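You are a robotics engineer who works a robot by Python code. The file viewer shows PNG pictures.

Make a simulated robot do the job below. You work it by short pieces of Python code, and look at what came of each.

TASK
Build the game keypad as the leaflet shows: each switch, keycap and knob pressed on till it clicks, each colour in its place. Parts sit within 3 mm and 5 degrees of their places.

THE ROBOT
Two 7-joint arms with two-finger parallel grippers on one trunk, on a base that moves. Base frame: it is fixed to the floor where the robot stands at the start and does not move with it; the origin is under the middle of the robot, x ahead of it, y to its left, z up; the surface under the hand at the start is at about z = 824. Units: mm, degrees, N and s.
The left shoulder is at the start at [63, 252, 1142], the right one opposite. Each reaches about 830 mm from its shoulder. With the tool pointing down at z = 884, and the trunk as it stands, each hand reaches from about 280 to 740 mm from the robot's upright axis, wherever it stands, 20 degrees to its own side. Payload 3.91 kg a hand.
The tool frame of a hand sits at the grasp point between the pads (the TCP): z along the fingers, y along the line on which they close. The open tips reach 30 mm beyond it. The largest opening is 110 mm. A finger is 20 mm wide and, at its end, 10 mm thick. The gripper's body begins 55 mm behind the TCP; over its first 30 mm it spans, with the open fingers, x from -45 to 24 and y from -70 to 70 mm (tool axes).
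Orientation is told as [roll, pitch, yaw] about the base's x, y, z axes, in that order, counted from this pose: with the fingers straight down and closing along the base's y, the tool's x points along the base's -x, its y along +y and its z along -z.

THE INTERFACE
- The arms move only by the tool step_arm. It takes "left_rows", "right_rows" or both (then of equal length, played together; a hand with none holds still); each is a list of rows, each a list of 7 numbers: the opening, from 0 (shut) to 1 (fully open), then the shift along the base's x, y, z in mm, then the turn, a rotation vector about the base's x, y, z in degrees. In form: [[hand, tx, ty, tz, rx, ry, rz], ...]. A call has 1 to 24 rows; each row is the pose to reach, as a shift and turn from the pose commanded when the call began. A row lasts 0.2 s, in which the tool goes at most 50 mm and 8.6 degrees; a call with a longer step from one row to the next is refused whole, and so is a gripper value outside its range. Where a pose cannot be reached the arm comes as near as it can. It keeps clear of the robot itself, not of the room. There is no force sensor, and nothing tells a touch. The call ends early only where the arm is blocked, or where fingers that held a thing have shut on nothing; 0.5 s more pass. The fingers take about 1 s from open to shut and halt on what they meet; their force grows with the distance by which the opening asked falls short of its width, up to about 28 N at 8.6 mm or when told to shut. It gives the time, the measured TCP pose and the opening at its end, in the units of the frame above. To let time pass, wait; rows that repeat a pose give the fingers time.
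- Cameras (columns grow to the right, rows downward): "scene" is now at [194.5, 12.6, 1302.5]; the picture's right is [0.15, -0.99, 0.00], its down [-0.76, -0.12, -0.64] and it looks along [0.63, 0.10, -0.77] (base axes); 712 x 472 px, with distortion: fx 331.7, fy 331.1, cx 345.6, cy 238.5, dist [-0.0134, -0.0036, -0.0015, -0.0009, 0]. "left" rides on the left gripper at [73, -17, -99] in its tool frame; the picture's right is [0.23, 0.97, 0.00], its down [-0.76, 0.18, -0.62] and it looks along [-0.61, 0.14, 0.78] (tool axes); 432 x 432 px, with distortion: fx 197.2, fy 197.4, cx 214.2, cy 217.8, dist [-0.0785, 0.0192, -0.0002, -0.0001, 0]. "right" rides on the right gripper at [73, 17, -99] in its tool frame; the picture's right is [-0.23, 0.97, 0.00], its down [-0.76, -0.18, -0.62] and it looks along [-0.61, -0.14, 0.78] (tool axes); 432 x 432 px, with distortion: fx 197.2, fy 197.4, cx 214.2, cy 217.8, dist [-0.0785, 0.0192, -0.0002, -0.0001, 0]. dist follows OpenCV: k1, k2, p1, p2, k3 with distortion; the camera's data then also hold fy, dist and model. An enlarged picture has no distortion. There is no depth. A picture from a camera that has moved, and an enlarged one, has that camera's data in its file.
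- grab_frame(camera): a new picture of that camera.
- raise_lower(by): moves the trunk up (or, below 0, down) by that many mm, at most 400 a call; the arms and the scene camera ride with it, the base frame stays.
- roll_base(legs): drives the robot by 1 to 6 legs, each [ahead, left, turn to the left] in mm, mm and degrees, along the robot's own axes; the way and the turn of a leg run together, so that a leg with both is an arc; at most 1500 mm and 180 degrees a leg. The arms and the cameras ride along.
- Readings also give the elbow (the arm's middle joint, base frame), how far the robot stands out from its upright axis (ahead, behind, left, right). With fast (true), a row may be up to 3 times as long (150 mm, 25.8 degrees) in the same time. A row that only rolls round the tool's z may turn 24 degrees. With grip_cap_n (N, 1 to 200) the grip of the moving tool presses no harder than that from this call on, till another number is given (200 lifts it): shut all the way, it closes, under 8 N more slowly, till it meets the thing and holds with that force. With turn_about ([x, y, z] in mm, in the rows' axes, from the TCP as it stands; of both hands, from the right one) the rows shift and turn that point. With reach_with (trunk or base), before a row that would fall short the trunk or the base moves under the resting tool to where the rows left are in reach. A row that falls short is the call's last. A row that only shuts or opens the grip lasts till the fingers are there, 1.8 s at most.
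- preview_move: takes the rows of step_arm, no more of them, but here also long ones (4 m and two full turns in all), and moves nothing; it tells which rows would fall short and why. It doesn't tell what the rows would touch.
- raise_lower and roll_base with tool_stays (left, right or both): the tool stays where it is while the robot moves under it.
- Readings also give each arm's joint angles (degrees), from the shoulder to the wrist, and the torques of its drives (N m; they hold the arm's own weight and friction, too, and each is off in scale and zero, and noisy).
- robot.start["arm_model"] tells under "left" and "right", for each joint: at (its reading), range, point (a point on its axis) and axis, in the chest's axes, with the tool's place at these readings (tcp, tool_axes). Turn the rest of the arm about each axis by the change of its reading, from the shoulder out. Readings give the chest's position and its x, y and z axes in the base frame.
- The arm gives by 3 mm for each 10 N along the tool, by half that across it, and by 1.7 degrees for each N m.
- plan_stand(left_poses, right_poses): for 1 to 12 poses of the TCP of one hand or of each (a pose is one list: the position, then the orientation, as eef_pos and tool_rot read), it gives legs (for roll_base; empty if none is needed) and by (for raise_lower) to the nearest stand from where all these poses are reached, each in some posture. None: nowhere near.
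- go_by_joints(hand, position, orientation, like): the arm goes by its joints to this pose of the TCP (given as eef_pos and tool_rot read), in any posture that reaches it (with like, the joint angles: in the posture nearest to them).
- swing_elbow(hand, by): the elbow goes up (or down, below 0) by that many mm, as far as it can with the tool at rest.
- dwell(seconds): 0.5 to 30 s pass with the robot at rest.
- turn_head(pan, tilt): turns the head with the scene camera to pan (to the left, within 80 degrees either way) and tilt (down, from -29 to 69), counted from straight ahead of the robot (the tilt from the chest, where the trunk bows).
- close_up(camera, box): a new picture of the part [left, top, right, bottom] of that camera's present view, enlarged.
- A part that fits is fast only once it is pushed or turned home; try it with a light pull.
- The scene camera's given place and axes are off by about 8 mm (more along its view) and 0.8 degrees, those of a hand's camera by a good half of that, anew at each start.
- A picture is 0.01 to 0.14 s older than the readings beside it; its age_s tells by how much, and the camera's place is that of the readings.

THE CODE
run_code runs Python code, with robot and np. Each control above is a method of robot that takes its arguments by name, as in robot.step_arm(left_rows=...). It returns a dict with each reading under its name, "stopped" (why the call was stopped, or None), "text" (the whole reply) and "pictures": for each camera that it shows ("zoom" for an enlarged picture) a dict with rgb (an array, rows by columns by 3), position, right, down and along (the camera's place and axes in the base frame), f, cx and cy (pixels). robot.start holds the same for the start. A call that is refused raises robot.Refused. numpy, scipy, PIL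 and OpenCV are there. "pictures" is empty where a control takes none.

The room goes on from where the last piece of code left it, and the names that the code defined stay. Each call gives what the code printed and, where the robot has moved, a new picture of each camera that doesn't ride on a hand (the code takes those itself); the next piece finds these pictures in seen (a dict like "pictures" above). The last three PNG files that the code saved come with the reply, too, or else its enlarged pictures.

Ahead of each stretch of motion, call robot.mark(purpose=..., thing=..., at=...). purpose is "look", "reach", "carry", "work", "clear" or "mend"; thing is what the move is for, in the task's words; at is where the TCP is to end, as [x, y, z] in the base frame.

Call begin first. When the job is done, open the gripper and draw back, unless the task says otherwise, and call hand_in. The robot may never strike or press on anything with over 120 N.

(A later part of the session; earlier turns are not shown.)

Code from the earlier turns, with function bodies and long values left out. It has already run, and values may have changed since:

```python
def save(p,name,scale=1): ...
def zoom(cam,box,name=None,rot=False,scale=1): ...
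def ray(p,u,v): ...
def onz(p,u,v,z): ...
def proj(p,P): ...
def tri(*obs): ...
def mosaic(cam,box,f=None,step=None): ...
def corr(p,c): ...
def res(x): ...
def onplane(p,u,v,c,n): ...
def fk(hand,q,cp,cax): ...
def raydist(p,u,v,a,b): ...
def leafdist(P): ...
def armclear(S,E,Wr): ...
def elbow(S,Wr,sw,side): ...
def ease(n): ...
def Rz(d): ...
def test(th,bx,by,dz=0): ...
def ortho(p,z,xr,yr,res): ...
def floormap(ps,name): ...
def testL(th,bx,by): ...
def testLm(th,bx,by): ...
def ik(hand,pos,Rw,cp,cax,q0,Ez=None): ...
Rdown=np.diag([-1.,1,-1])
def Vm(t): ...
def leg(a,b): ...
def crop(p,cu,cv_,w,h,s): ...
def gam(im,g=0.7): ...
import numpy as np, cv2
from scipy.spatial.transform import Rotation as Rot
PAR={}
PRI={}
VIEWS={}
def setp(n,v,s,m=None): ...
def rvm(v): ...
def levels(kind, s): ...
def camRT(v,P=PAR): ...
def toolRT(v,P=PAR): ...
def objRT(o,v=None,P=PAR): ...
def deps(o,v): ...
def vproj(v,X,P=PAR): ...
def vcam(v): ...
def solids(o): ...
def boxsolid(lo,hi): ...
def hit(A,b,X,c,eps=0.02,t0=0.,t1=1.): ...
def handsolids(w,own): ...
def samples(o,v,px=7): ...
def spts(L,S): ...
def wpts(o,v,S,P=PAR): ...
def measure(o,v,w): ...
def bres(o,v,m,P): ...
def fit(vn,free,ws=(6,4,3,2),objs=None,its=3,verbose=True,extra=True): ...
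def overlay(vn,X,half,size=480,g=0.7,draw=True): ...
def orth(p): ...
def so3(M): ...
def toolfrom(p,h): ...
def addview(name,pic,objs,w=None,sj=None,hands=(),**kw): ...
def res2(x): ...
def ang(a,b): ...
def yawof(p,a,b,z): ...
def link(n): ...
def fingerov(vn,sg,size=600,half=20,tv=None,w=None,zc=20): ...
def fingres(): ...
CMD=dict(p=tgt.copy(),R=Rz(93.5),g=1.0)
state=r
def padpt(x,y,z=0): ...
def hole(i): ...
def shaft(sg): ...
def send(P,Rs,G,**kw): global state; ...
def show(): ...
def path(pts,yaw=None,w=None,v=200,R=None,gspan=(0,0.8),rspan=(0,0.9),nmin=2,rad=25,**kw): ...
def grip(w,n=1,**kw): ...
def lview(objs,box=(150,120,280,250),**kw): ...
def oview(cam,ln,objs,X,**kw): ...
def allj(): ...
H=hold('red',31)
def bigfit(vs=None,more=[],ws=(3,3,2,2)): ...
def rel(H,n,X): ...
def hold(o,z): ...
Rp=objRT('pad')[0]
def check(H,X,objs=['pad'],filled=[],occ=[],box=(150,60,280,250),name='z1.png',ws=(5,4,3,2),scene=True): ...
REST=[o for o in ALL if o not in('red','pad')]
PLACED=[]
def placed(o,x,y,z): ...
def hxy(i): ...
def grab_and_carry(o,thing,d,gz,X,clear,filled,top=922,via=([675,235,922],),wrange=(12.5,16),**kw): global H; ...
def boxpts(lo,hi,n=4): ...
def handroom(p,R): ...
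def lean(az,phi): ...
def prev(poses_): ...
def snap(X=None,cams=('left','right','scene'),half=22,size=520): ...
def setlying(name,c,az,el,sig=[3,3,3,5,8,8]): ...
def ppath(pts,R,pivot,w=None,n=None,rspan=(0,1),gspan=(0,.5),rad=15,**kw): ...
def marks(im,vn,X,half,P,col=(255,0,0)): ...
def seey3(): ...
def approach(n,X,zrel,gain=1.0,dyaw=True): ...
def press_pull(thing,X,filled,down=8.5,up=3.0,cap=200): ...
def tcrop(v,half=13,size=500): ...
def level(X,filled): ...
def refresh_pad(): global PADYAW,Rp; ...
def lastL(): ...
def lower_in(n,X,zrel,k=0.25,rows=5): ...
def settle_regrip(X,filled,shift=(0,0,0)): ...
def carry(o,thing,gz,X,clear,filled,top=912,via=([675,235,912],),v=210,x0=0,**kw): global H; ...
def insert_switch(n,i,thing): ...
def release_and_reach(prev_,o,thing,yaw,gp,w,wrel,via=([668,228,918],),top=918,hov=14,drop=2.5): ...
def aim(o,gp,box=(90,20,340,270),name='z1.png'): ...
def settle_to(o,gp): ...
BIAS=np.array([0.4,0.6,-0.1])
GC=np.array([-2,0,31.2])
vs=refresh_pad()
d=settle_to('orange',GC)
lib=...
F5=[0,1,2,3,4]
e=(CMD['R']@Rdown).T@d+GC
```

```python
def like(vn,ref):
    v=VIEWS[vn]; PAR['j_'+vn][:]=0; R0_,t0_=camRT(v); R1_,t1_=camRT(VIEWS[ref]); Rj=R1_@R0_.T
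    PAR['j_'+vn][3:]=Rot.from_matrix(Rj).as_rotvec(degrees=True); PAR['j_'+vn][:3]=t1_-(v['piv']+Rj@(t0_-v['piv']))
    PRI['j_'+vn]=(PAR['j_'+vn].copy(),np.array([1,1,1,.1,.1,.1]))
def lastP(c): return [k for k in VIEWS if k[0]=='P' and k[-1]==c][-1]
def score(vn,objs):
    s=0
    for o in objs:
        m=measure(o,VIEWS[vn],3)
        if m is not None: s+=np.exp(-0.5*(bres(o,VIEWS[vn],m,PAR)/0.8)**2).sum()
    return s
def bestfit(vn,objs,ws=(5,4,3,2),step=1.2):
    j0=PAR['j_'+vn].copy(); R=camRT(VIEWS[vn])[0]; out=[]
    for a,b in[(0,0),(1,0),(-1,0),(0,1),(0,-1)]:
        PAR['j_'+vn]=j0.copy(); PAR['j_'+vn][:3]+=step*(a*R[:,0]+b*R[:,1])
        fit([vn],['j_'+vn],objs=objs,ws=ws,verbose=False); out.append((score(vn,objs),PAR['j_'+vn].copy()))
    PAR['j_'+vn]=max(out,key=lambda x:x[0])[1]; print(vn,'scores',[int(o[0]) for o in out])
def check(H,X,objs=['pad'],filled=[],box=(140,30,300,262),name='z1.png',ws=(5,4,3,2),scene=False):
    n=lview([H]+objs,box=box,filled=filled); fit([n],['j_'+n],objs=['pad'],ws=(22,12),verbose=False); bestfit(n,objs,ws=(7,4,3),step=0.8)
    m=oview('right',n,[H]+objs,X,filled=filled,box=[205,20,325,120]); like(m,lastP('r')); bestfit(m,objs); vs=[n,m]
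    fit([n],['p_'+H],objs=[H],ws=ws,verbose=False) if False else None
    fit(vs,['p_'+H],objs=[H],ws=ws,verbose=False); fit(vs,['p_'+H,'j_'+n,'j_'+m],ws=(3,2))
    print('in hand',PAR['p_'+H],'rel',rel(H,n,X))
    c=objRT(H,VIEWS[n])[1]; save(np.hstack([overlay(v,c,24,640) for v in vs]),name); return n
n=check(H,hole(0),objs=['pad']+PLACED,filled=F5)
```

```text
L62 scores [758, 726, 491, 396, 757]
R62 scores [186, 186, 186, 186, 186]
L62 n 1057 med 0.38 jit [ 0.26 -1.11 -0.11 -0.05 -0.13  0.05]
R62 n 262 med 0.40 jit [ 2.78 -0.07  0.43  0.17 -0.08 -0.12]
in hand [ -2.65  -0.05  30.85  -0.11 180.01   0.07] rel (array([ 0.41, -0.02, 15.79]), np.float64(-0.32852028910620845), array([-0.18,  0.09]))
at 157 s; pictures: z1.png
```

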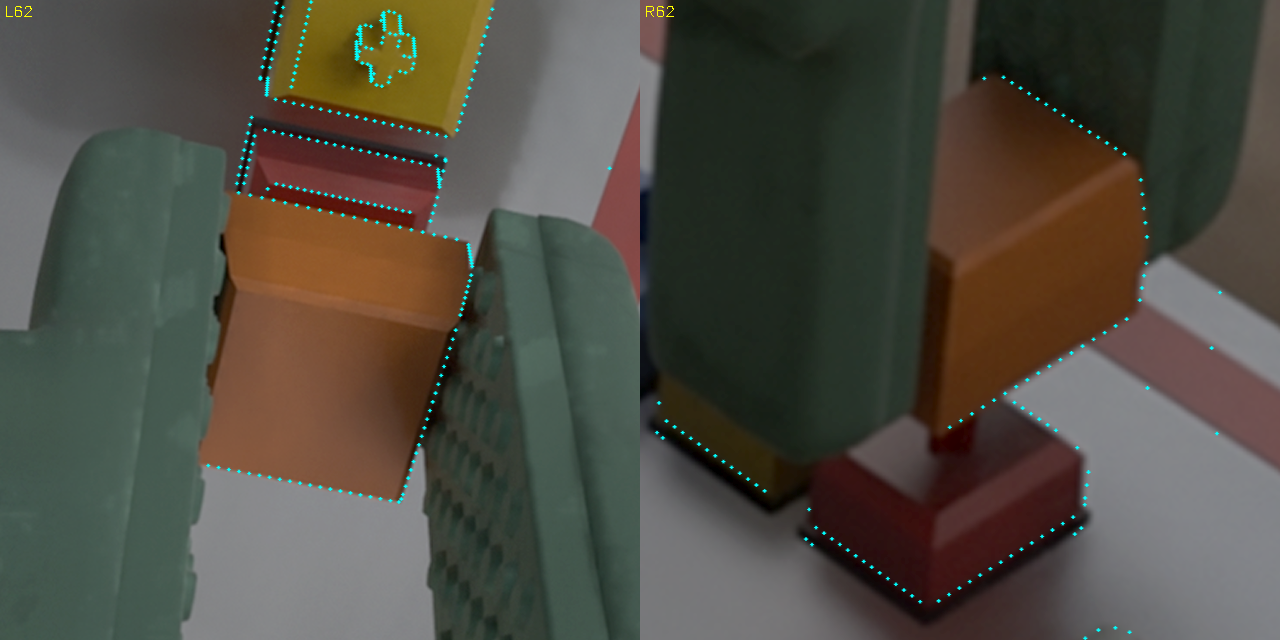

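```python
SB=np.array([0.4,0.7,0.0])
def lower_in(n,X,zrel,k=0.25,rows=5):
    e,yw,_=rel(H,n,X); b=toolRT(VIEWS[n])[1]-CMD['p']; p=CMD['p']
    d=objRT('pad')[0]@np.array([-e[0],-e[1],zrel-e[2]])+(1-k)*(b-SB); print('shift',d)
    path([p+[d[0],d[1],-0.8],p+d],nmin=rows,rad=0.4)
lower_in(n,hole(0),12,k=0.4,rows=3)
n=check(H,hole(0),objs=['pad']+PLACED,filled=F5)
if np.linalg.norm(rel(H,n,hole(0))[0][:2])<0.6:
    lower_in(n,hole(0),7.5,k=0.6,rows=4)
    n=check(H,hole(0),objs=['pad']+PLACED,filled=F5,name='z2.png',ws=(9,7,5,3))
```

```text
shift [-0.24  0.07 -3.47]
t 157.9 cmd [655.16 373.79 886.27] eef [655.9, 374.9, 886.6] [0.1, -0.1, 106.6] w 17.8 tau [17.1, -1.3, 8.52, 1.49, -0.03, 0.02, 0.13] elbow [695.9, 66.2, 1055.4] leaflet gap 65
L63 scores [743, 572, 470, 392, 742]
R63 scores [180, 180, 180, 180, 180]
L63 n 1047 med 0.39 jit [ 0.03 -1.82  0.78 -0.03 -0.05  0.03]
R63 n 251 med 0.41 jit [ 2.67 -0.14  0.27  0.16 -0.08 -0.1 ]
in hand [ -2.67  -0.04  30.88  -0.12 180.01   0.08] rel (array([ 0.31, -0.51, 12.38]), np.float64(-0.34120481046237217), array([-0.13,  0.02]))
shift [-0.2   0.26 -4.63]
t 158.8 cmd [654.96 374.06 881.64] eef [655.3, 374.5, 881.6] [0.1, -0.1, 106.6] w 17.8 tau [16.34, -2.13, 7.98, 0.8, -0.06, 0.0, 0.03] elbow [700.5, 71.4, 1054.9] leaflet gap 65
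L64 scores [747, 484, 518, 419, 746]
R64 scores [167, 167, 167, 167, 167]
L64 n 1052 med 0.39 jit [ 1.51 -0.42 -0.08 -0.05 -0.01 -0.01]
R64 n 231 med 0.38 jit [ 2.73 -0.06  0.14  0.15 -0.07 -0.11]
in hand [ -2.67  -0.04  30.9   -0.12 180.     0.08] rel (array([-0.4 , -0.04,  8.01]), np.float64(-0.34716420326991226), array([-0.08,  0.03]))
at 159 s; pictures: scene, z1.png, z2.png
```

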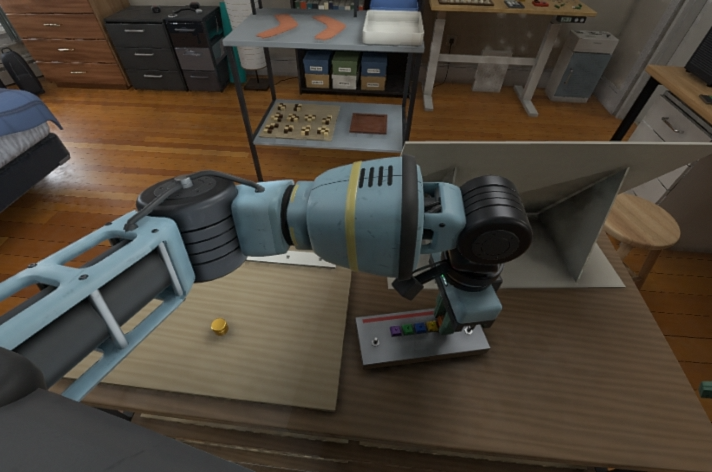

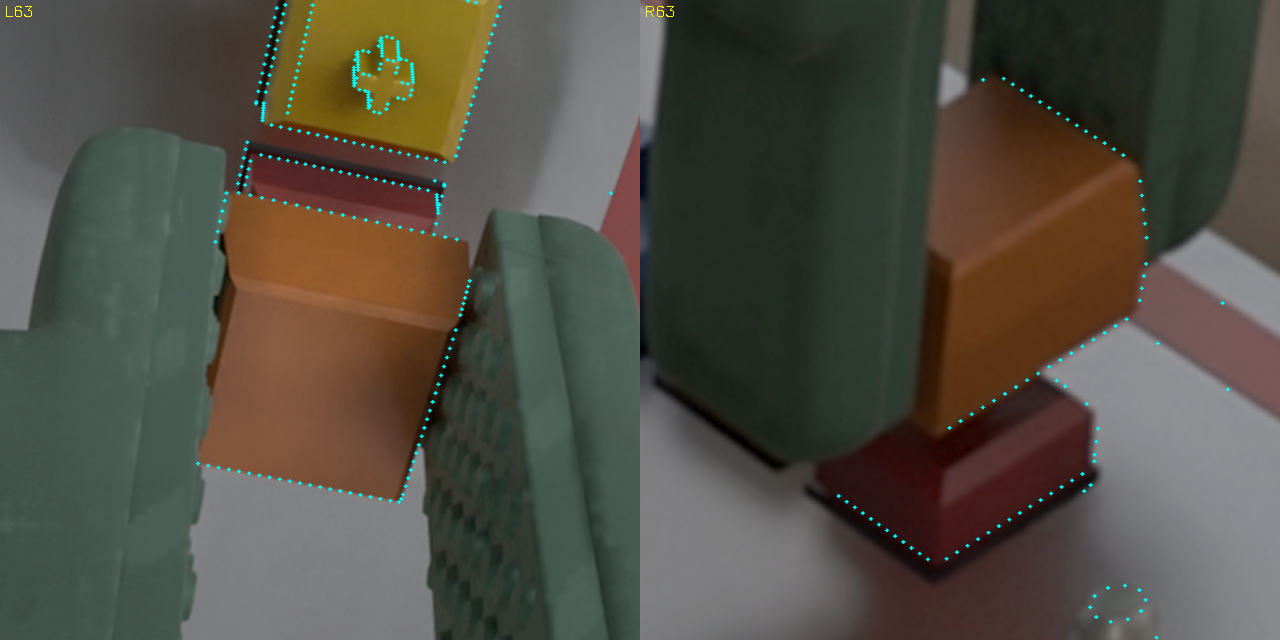

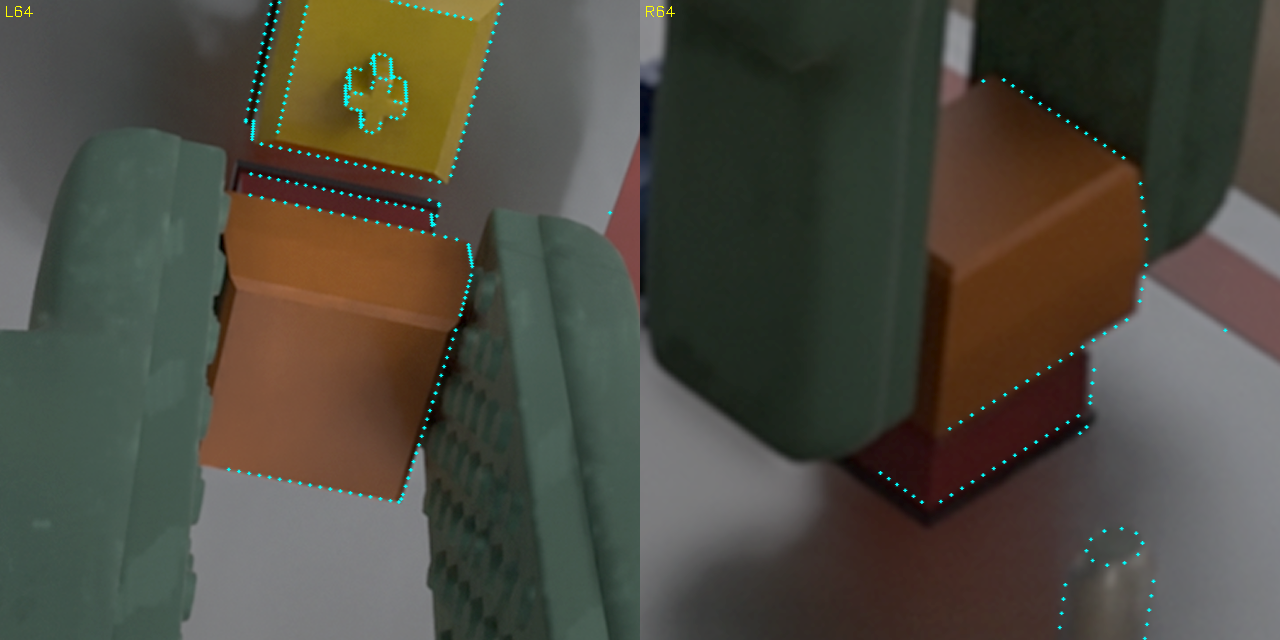

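```python
robot.mark(purpose='work',thing='orange keycap',at=(CMD['p']-[0,0,3]).tolist())
p=CMD['p']+Rp@[0.3,0,0]
send([p,p-[0,0,1],p-[0,0,2.5],p-[0,0,4],p-[0,0,4.5]],[CMD['R']]*5,[0]*5,grip_cap_n=200); show()
n=check(H,hole(0),objs=['pad']+PLACED,filled=F5,name='z1.png',ws=(9,7,5,3))
```

```text
t 160.0 cmd [655.25 374.14 877.14] eef [655.5, 374.7, 881.3] [0.1, -0.2, 106.7] w 17.1 tau [12.58, -1.98, 5.24, 0.46, -0.16, 0.37, 0.09] elbow [698.2, 68.5, 1052.9] leaflet gap 66
L65 scores [750, 516, 503, 377, 750]
R65 scores [163, 163, 163, 163, 163]
L65 n 1053 med 0.39 jit [ 0.33  0.93  0.06 -0.02 -0.03 -0.11]
R65 n 230 med 0.35 jit [ 1.55 -0.62  1.63  0.11  0.07 -0.13]
in hand [ -2.63  -0.11  30.88  -0.44 180.     0.28] rel (array([0.1 , 0.06, 6.97]), np.float64(-0.8436723721485322), array([-0.  , -0.13]))
at 160 s; pictures: scene, z1.png
```

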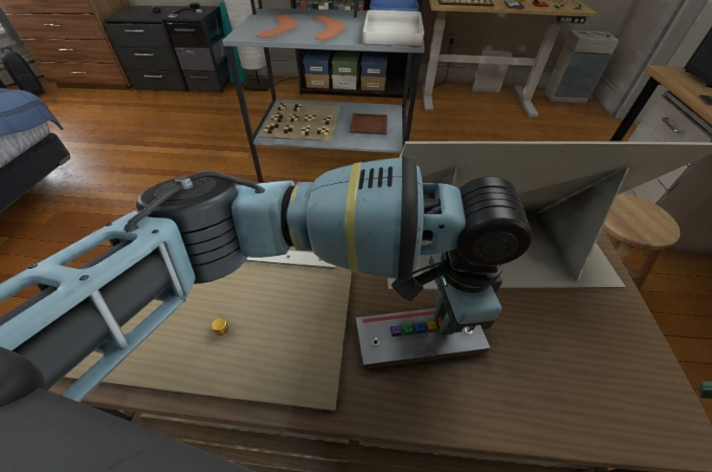

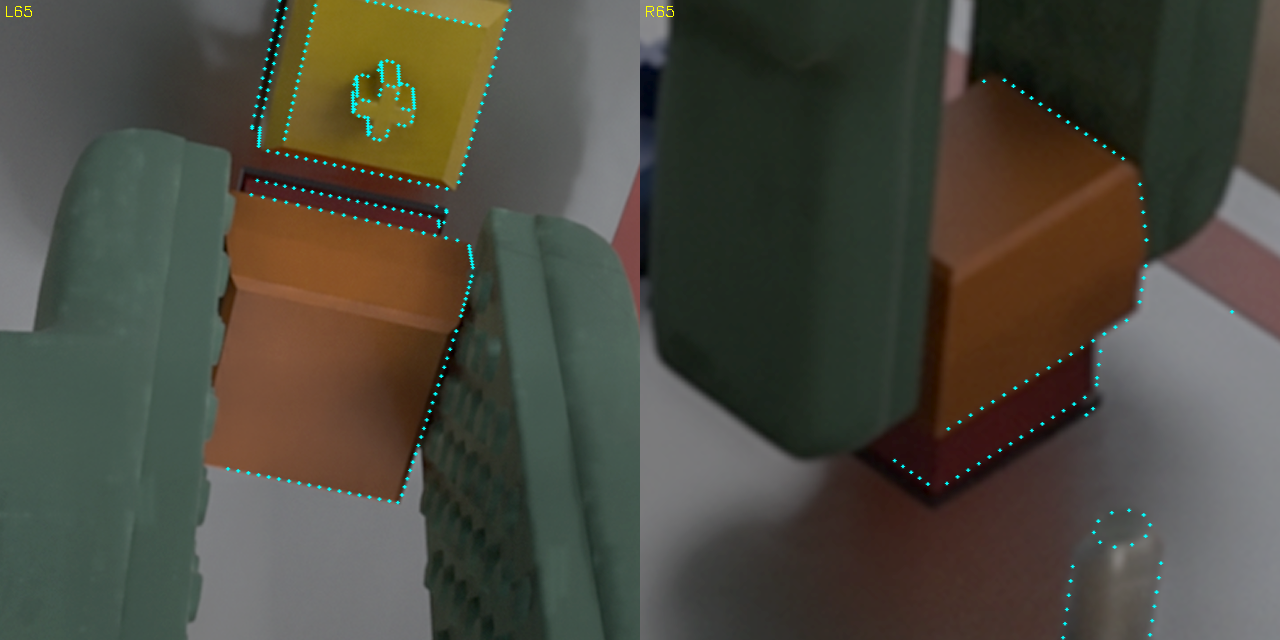

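```python
def quick(X,name):
    objs=['pad']+PLACED
    n=lview([H]+objs,box=(140,30,300,262),filled=F5); fit([n],['j_'+n],objs=['pad'],ws=(22,12),verbose=False)
    PRI['j_'+n][1][:]=[3,3,3,.4,.4,.4]; bestfit(n,objs,ws=(7,4,3),step=0.8); fit([n],['j_'+n],objs=objs,ws=(3,2),verbose=False)
    m=measure(H,VIEWS[n],6); sl=np.percentile(abs(bres(H,VIEWS[n],m,PAR)),70)
    print(n,'rel',rel(H,n,X),'edge misfit px %.1f'%sl,'tilt',PAR['j_'+n][3:5])
    c=objRT(H,VIEWS[n])[1]; im=np.hstack([overlay(n,c,24,440),snap(c,('right','scene'),24,440)]); save(im,name); return n
zc=CMD['p'][2]+3.5   # command at which the cap sits with no force
path([CMD['p']-[0,0,4.5]],nmin=3); quick(hole(0),'z1.png')
path([[*CMD['p'][:2],zc+2.8]],nmin=3); quick(hole(0),'z2.png')
```

```text
t 160.7 cmd [655.25 374.14 872.64] eef [655.6, 374.6, 881.2] [0.2, -0.3, 106.7] w 17.1 tau [9.79, -1.68, 2.51, -0.49, -0.18, 0.59, 0.01] elbow [698.2, 68.5, 1052.9] leaflet gap 65
L66 scores [757, 502, 521, 378, 756]
L66 rel (array([0.07, 0.03, 6.86]), np.float64(-0.8041732950198366), array([ 0.07, -0.23])) edge misfit px 1.0 tilt [-0.04 -0.15]
t 161.6 cmd [655.25 374.14 883.44] eef [655.7, 374.8, 881.2] [0.1, -0.1, 106.7] w 17.1 tau [17.86, -2.57, 8.93, 1.94, 0.34, -0.06, 0.08] elbow [698.2, 68.5, 1052.9] leaflet gap 66
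L67 scores [756, 508, 529, 375, 755]
L67 rel (array([0.07, 0.03, 6.85]), np.float64(-0.6503541948904967), array([-0.07, -0.01])) edge misfit px 1.3 tilt [-0.06 -0.11]
at 162 s; pictures: scene, z1.png, z2.png
```

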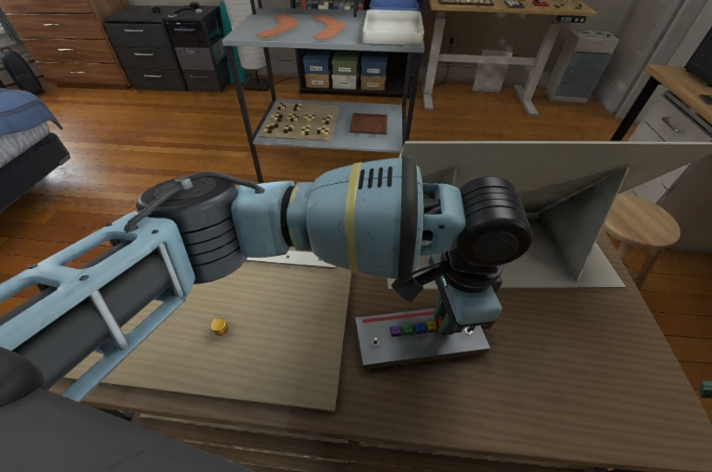

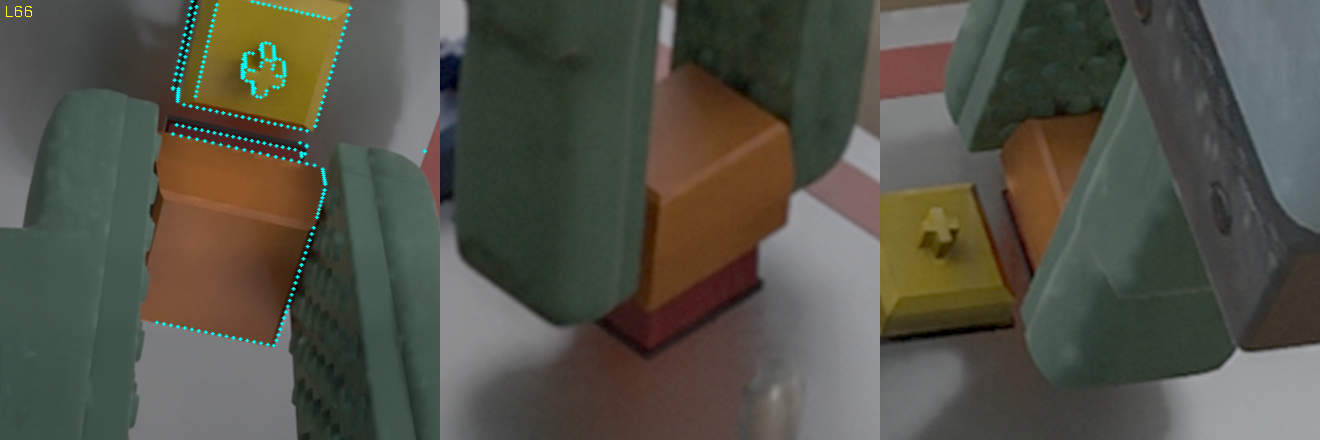

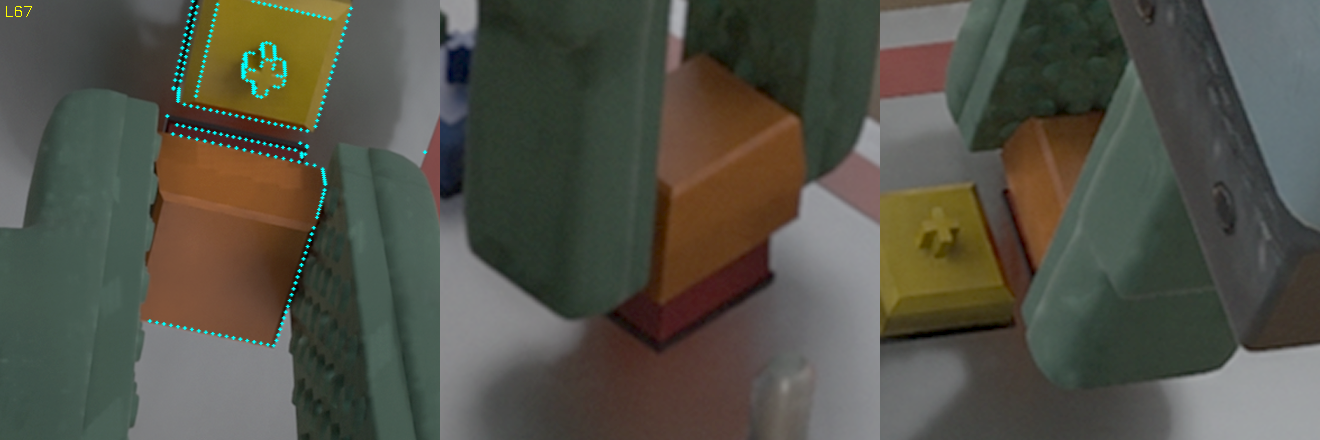

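```python
path([CMD['p']+[0,0,1.3]],nmin=1); quick(hole(0),'z2.png')
```

```text
t 162.0 cmd [655.25 374.14 884.74] eef [654.0, 374.4, 882.1] [-0.1, 0.0, 106.5] w 17.1 tau [20.17, -2.63, 10.85, 1.97, 0.05, -0.07, 0.09] elbow [698.2, 68.5, 1052.9] leaflet gap 65
L68 scores [739, 477, 534, 412, 734]
L68 rel (array([0.06, 0.03, 6.88]), np.float64(-0.6430926414171978), array([-0.26,  0.47])) edge misfit px 1.4 tilt [-0.39 -0.37]
at 162 s; pictures: scene, z2.png
```

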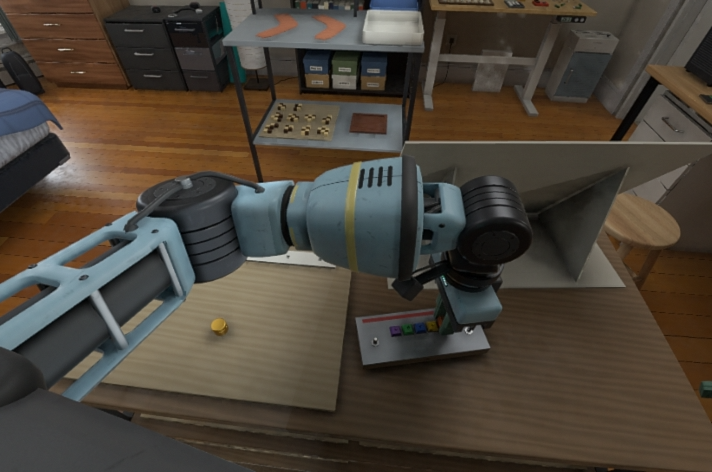

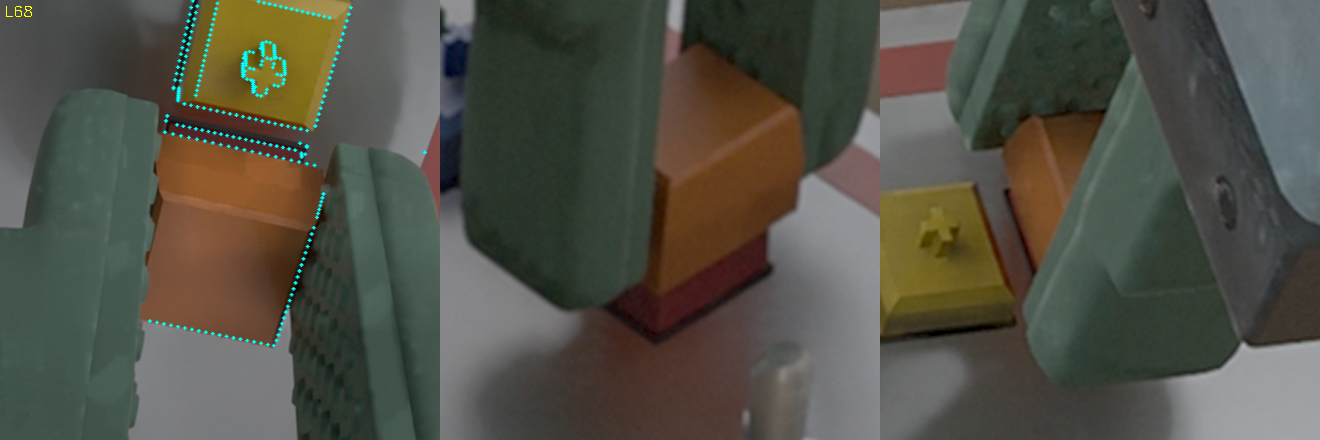

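```python
placed('orange',*hxy(0),6.9)
def fetch_cap(prev_,o,yaw,i,via_out,via_in,gp=GC,w=27,tol=1.3):
    global vs,d
    d=release_and_reach(prev_,o,o+' keycap',yaw,gp,w,27,via=via_out,top=918,drop=3)
    vs=refresh_pad(); assert np.linalg.norm(d[:2])<3
    return grab_cap(o,i,via_in,gp,tol)
def grab_cap(o,i,via_in,gp=GC,tol=1.3):
    global d
    d=settle_to(o,gp); e=(CMD['R']@Rdown).T@d+gp; print('in tool',e)
    assert abs(d[2])<1.2 and abs(e[1])<tol and -3.6<e[0]<-0.8
    grip(0,grip_cap_n=7.5); save(snap(None,('left','scene')),'z2.png'); assert 17.3<state['left_width']<18.2
    return carry(o,o+' keycap',e[2],hole(i),15,F5,x0=e[0],via=via_in,top=918)
n=fetch_cap('orange keycap','white',93.4,1,([660,215,918],),([660,215,918],))
```

```text
t 162.7 cmd [655.25 374.14 881.74] eef [655.1, 374.9, 881.0] [0.0, -0.1, 106.5] w 27.4 tau [16.94, -1.99, 8.37, 1.43, 0.04, -0.06, 0.12] elbow [698.2, 68.5, 1052.9] leaflet gap 66
t 167.2 cmd [476.5  -88.09 877.95] eef [476.1, -87.5, 877.9] [-0.1, 0.1, 93.4] w 27.4 tau [16.99, 3.01, 8.36, 0.25, -0.06, -0.02, 0.05] elbow [770.7, -182.6, 1084.9] leaflet gap 323
L69 n 264 med 0.34 jit [-0.33 -0.59 -0.62 -0.24 -0.07 -0.04]
to go [  0.15   0.08 -13.67] tool rot [-0.16  0.33 93.43] part yaw 3.2777881020479223 bias [ 0.15  0.69 -0.42]
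P70r n 428 med 0.38 jit [ 2.05 -0.48  0.75  0.08  0.07 -0.07]
P70s n 668 med 0.31 jit [-0.1   0.16  0.4   0.03 -0.02  0.05]
keypad moved [ 0.17  0.55  0.19 -0.1   0.    0.  ]
t 168.2 cmd [476.48 -87.94 864.06] eef [476.7, -87.3, 862.4] [-0.1, 0.0, 93.4] w 27.4 tau [16.92, 2.87, 8.11, 0.21, -0.04, 0.0, 0.1] elbow [771.6, -182.2, 1081.7] leaflet gap 320
L71 n 208 med 0.36 jit [ 0.62  0.5  -0.03 -0.21 -0.09 -0.04]
to go [-0.28 -0.77  0.82] tool rot [-0.2   0.29 93.42] part yaw 3.2777881020479223 bias [ 0.58  1.37 -1.02]
in tool [-1.25  0.32 30.38]
t 169.4 cmd [476.48 -87.94 864.06] eef [476.7, -87.3, 862.5] [-0.1, 0.0, 93.4] w 17.7 tau [17.07, 3.43, 8.18, 0.48, -0.02, -0.03, 0.08] elbow [771.6, -182.2, 1081.7] leaflet gap 320
t 173.9 cmd [660.62 357.63 889.11] eef [660.9, 356.7, 891.0] [-0.2, -0.2, 106.6] w 17.7 tau [17.29, -1.96, 9.06, 1.0, -0.03, 0.04, 0.08] elbow [697.3, 50.0, 1055.4] leaflet gap 67
L72 scores [626, 610, 409, 404, 360]
R72 scores [206, 206, 206, 206, 206]
L72 n 878 med 0.45 jit [ 0.16  0.84 -0.74 -0.14 -0.17 -0.05]
R72 n 269 med 0.36 jit [ 2.29 -0.63  0.99  0.12  0.04 -0.11]
in hand [ -1.16  -0.08  30.48  -0.19 180.     0.12] rel (array([ 0.73,  0.15, 14.97]), np.float64(-0.4196246236338226), array([-0.35,  0.05]))
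bias [ 0.86  1.04 -0.03]
at 174 s; pictures: scene, z2.png, z1.png
```

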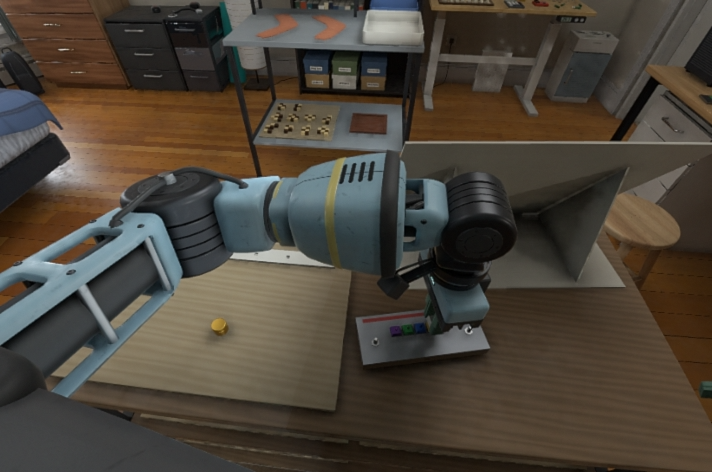

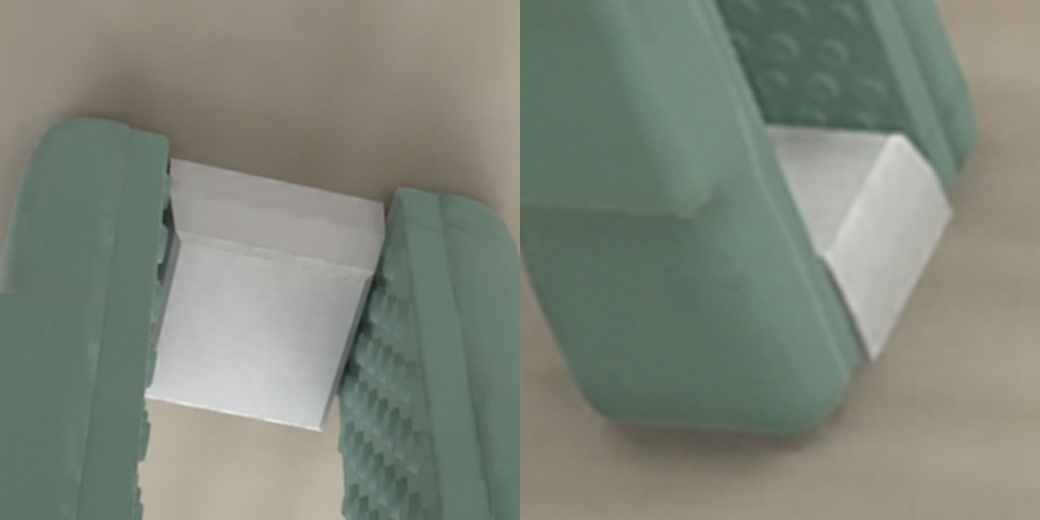

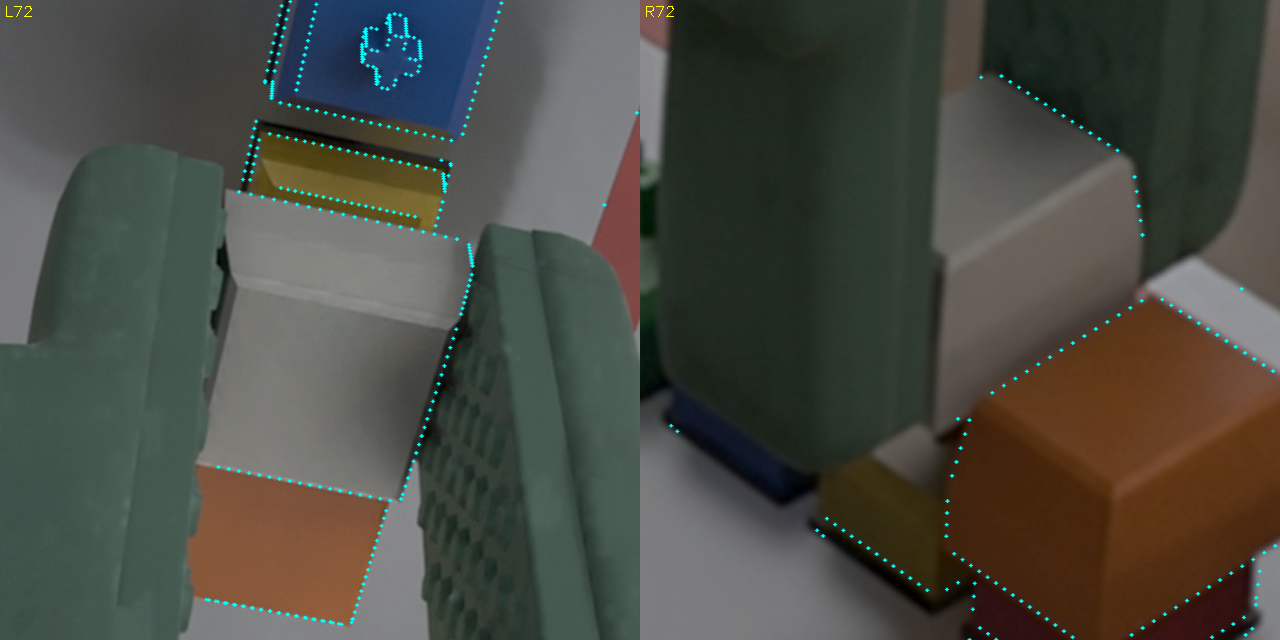

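```python
def seat_cap(n,i,thing):
    X=hole(i); lower_in(n,X,8.2,k=0.35,rows=5)
    n=check(H,X,objs=['pad']+PLACED,filled=F5,name='z0.png',ws=(7,5,3)); e=rel(H,n,X)[0]
    assert np.linalg.norm(e[:2])<0.7 and e[2]<9.0 and abs(PAR['p_'+H][5])<2,e
    return press_cap(X,e,thing)
def press_cap(X,e,thing):
    zc=CMD['p'][2]-(e[2]-6.9); p=CMD['p']+Rp@[-e[0]*.7,-e[1]*.7,0]
    robot.mark(purpose='work',thing=thing,at=[float(p[0]),float(p[1]),float(zc)])
    zs=[p[2]]+list(p[2]+(zc-8-p[2])*ease(5))
    send([np.array([p[0],p[1],z]) for z in zs],[CMD['R']]*6,[0]*6,grip_cap_n=200); show(); n=quick(X,'z1.png')
    assert rel(H,n,X)[0][2]<7.3
    path([[p[0],p[1],zc+3.8]],nmin=3); return quick(X,'z2.png')
n=seat_cap(n,1,'white keycap')
```

```text
shift [-0.35 -0.14 -6.79]
t 175.2 cmd [660.27 357.49 882.32] eef [660.0, 356.7, 882.8] [-0.2, -0.2, 106.6] w 17.7 tau [16.95, -1.62, 8.71, 1.31, 0.01, -0.01, 0.05] elbow [697.7, 53.5, 1053.4] leaflet gap 68
L73 scores [605, 486, 396, 360, 351]
R73 scores [200, 200, 200, 200, 200]
L73 n 864 med 0.42 jit [ 0.11 -0.55  0.24 -0.21 -0.13  0.01]
R73 n 255 med 0.33 jit [ 2.06 -0.75  0.77  0.1   0.04 -0.09]
in hand [ -0.9   -0.17  30.    -0.15 180.01   0.1 ] rel (array([ 0.2 , -0.14,  8.78]), np.float64(-0.3875150525441313), array([-0.29, -0.03]))
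t 176.4 cmd [660.1  357.54 872.44] eef [660.2, 357.4, 881.4] [0.0, -0.4, 106.4] w 17.0 tau [9.67, -1.29, 2.7, -0.65, -0.27, 0.67, 0.07] elbow [697.3, 48.8, 1052.7] leaflet gap 68
L74 scores [611, 395, 383, 360, 340]
L74 rel (array([ 0.09, -0.38,  7.47]), np.float64(-0.4050121147893151), array([-0.14, -0.15])) edge misfit px 0.7 tilt [-0.15 -0.24]
Traceback (most recent call last):
  File "code94", line 13, in <module>
    n=seat_cap(n,1,'white keycap')
  File "code94", line 5, in seat_cap
    return press_cap(X,e,thing)
  File "code94", line 11, in press_cap
    assert rel(H,n,X)[0][2]<7.3
           ^^^^^^^^^^^^^^^^^^^^
AssertionError
at 176 s; pictures: scene, z0.png, z1.png
```

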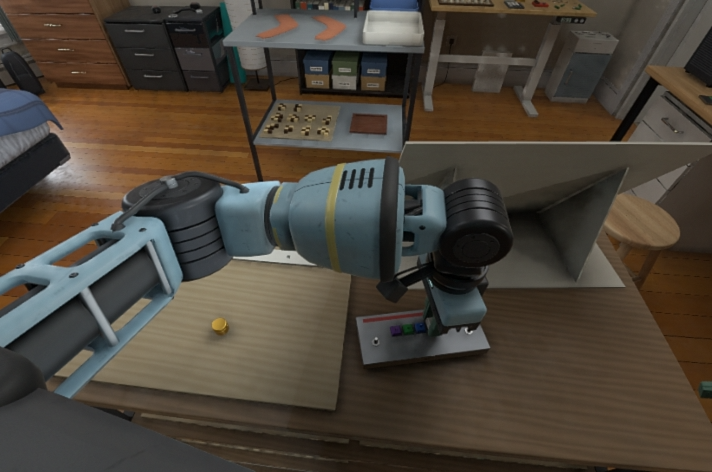

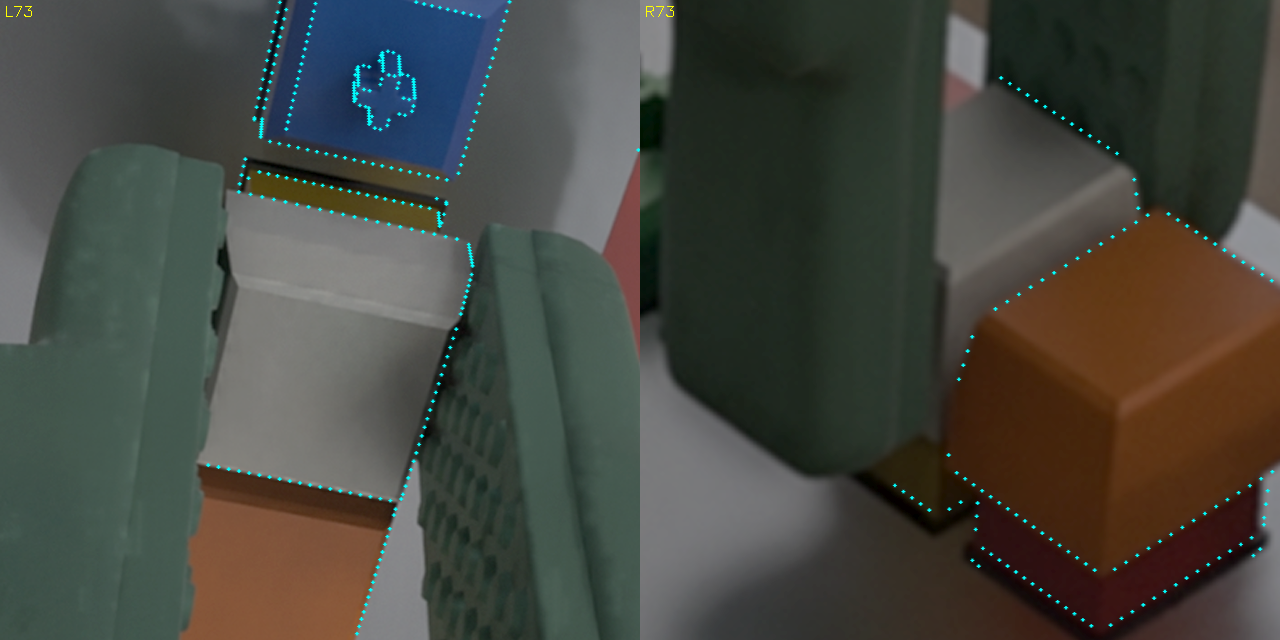

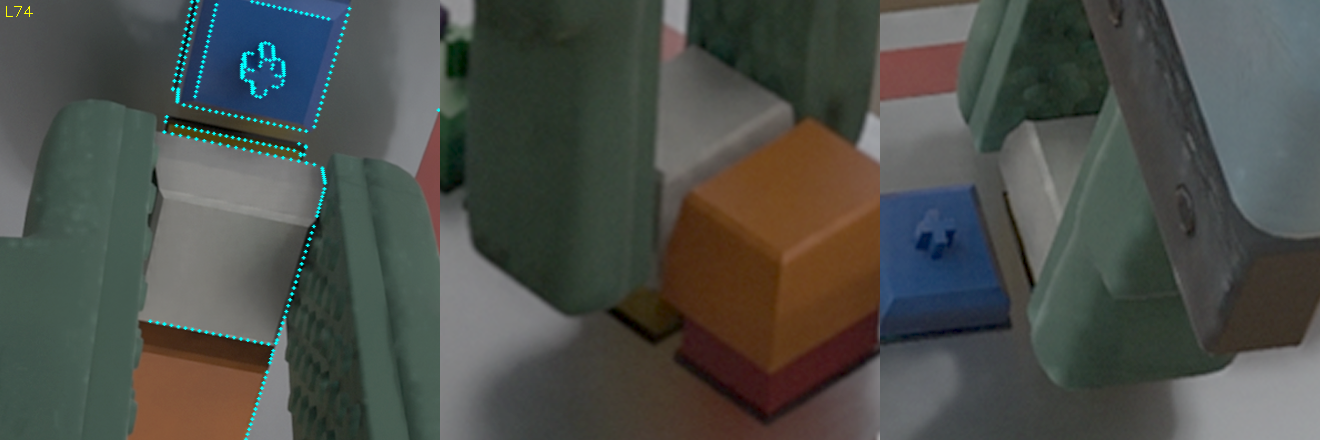

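```python
PAR['p_'+H][:3]=[-1.16,-0.08,30.48]
path([[*CMD['p'][:2],884.4]],nmin=3); n=quick(hole(1),'z2.png')
```

```text
t 177.5 cmd [660.1  357.54 884.4 ] eef [663.3, 358.8, 884.5] [0.0, -0.1, 106.5] w 17.0 tau [17.4, -2.14, 9.24, 1.45, 0.11, -0.04, 0.15] elbow [697.8, 52.7, 1053.6] leaflet gap 69
L75 scores [613, 445, 386, 363, 346]
L75 rel (array([ 0.38,  0.51, 10.3 ]), np.float64(0.06556498584878057), array([-0.15,  0.16])) edge misfit px 1.0 tilt [-0.17 -0.23]
at 177 s; pictures: scene, z2.png
```

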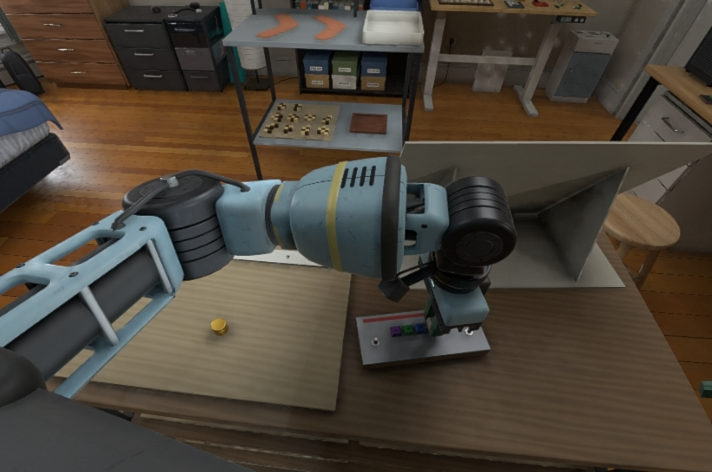

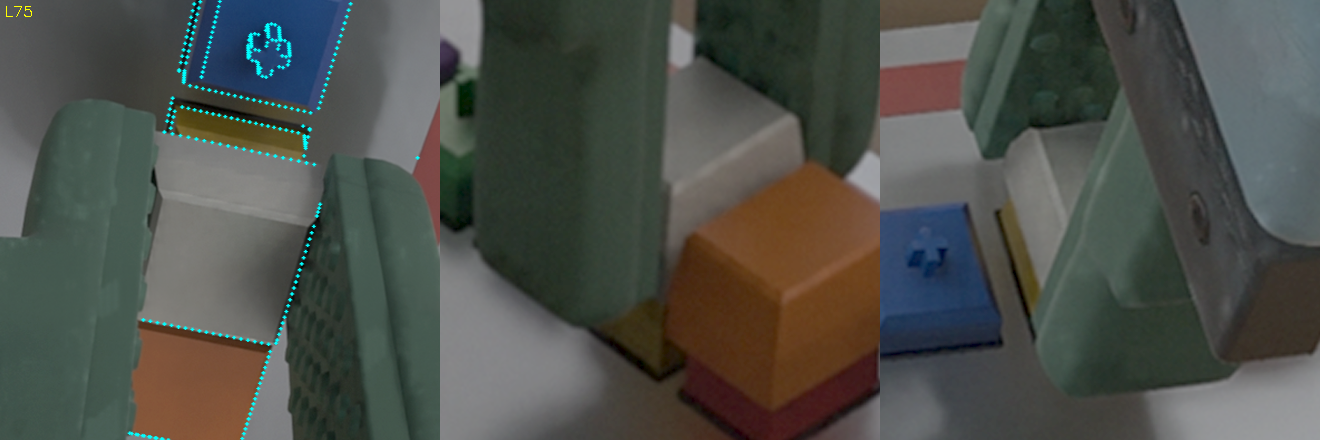

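```python
print(PAR['j_L74'],PAR['j_L75'],toolRT(VIEWS['L75'])[1]-CMD['p'],VIEWS['L75']['piv']-CMD['p'])
robot.mark(purpose='mend',thing='white keycap',at=(hole(1)+[0,0,37.4]).tolist())
path([CMD['p']+[0,0,4.5]],nmin=3)
n=check(H,hole(1),objs=['pad']+PLACED,filled=F5); print('bias',toolRT(VIEWS[n])[1]-CMD['p'])
```

```text
[ 0.49 -0.63 -0.68 -0.15 -0.24  0.06] [-0.47 -0.23  0.41 -0.17 -0.23  0.46] [1.04 1.45 0.01] [ 1.51  1.69 -0.4 ]
t 178.3 cmd [660.1  357.54 888.9 ] eef [661.0, 359.0, 888.7] [0.0, -0.1, 106.5] w 17.0 tau [17.67, -1.87, 8.79, 1.21, 0.16, -0.06, 0.07] elbow [697.9, 54.2, 1056.8] leaflet gap 68
L76 scores [629, 622, 408, 357, 629]
R76 scores [203, 203, 203, 203, 203]
L76 n 876 med 0.44 jit [-0.43 -0.57  0.08 -0.08 -0.16  0.43]
R76 n 268 med 0.41 jit [0.09 1.07 1.9  0.13 0.02 0.48]
in hand [ -1.06  -0.12  30.32   0.2  180.01  -0.13] rel (array([ 0.09,  0.44, 14.66]), np.float64(0.5918388298923531), array([-0.16,  0.1 ]))
bias [ 0.72  1.35 -0.29]
at 178 s; pictures: scene, z1.png
```

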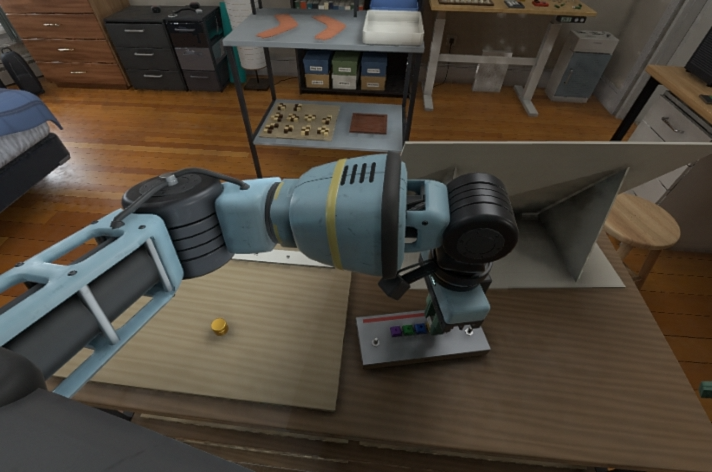

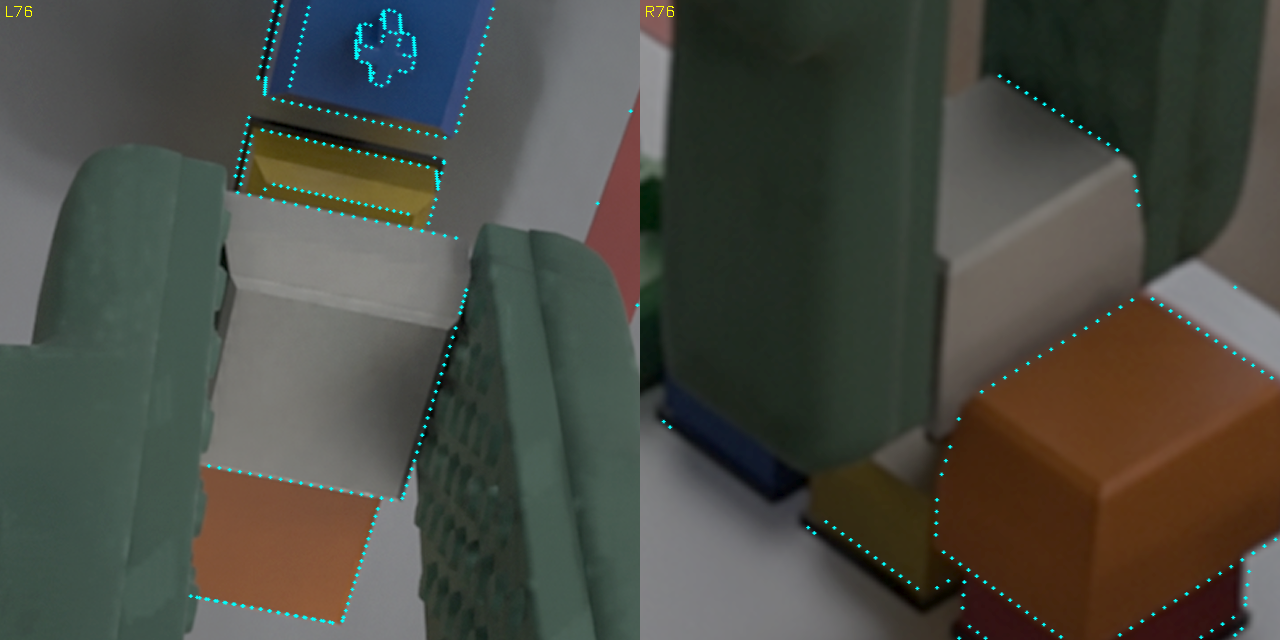

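```python
def seat_cap(n,i,thing):
    X=hole(i); lower_in(n,X,8.2,k=0.35,rows=5)
    n=quick(X,'z0.png'); e=rel(H,n,X)[0]
    assert np.linalg.norm(e[:2])<0.75 and e[2]<9.0,e
    return press_cap(X,e,thing)
def press_cap(X,e,thing,zh=6.95,up=2.8):
    zc=CMD['p'][2]-(e[2]-zh); p=CMD['p']+Rp@[-e[0]*.7,-e[1]*.7,0]
    robot.mark(purpose='work',thing=thing,at=[float(p[0]),float(p[1]),float(zc)])
    zs=[p[2]]+list(p[2]+(zc-8-p[2])*ease(5))
    send([np.array([p[0],p[1],z]) for z in zs],[CMD['R']]*6,[0]*6,grip_cap_n=200); show(); n=quick(X,'z1.png')
    assert rel(H,n,X)[0][2]<zh+0.6
    path([[p[0],p[1],zc+up]],nmin=3); return quick(X,'z2.png')
PAR['p_'+H][:3]=[-1.13,-0.1,30.44]; SB=np.array([-0.2,0.7,0.0])
n=seat_cap(n,1,'white keycap')
```

```text
shift [ 0.68 -0.08 -6.53]
t 179.4 cmd [660.78 357.46 882.37] eef [661.0, 358.6, 882.7] [0.0, -0.1, 106.5] w 17.0 tau [16.99, -1.39, 8.79, 1.74, -0.03, 0.0, 0.12] elbow [698.0, 51.2, 1052.8] leaflet gap 69
L77 scores [602, 458, 392, 601, 326]
L77 rel (array([-0.1 ,  0.07,  8.56]), np.float64(0.6085102477709228), array([-0.17,  0.19])) edge misfit px 0.8 tilt [-0.18 -0.3 ]
t 180.7 cmd [660.86 357.43 872.76] eef [660.3, 357.8, 881.6] [0.0, -0.4, 106.5] w 17.0 tau [10.59, 0.06, 3.33, -0.27, -0.16, 0.2, 0.09] elbow [696.7, 48.3, 1052.4] leaflet gap 69
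L78 scores [612, 320, 386, 364, 345]
L78 rel (array([ 0.02, -0.11,  7.02]), np.float64(0.5601967733901745), array([-0.04, -0.16])) edge misfit px 1.0 tilt [-0.23 -0.24]
t 181.5 cmd [660.86 357.43 883.56] eef [660.2, 357.9, 881.6] [0.0, -0.1, 106.5] w 17.0 tau [19.18, -1.39, 10.28, 2.16, 0.07, -0.42, 0.06] elbow [697.8, 52.7, 1049.8] leaflet gap 69
L79 scores [609, 319, 387, 518, 338]
L79 rel (array([ 0.04, -0.08,  7.05]), np.float64(0.6000847776418254), array([-0.24,  0.15])) edge misfit px 1.2 tilt [-0.26 -0.29]
at 182 s; pictures: scene, z0.png, z1.png, z2.png
```

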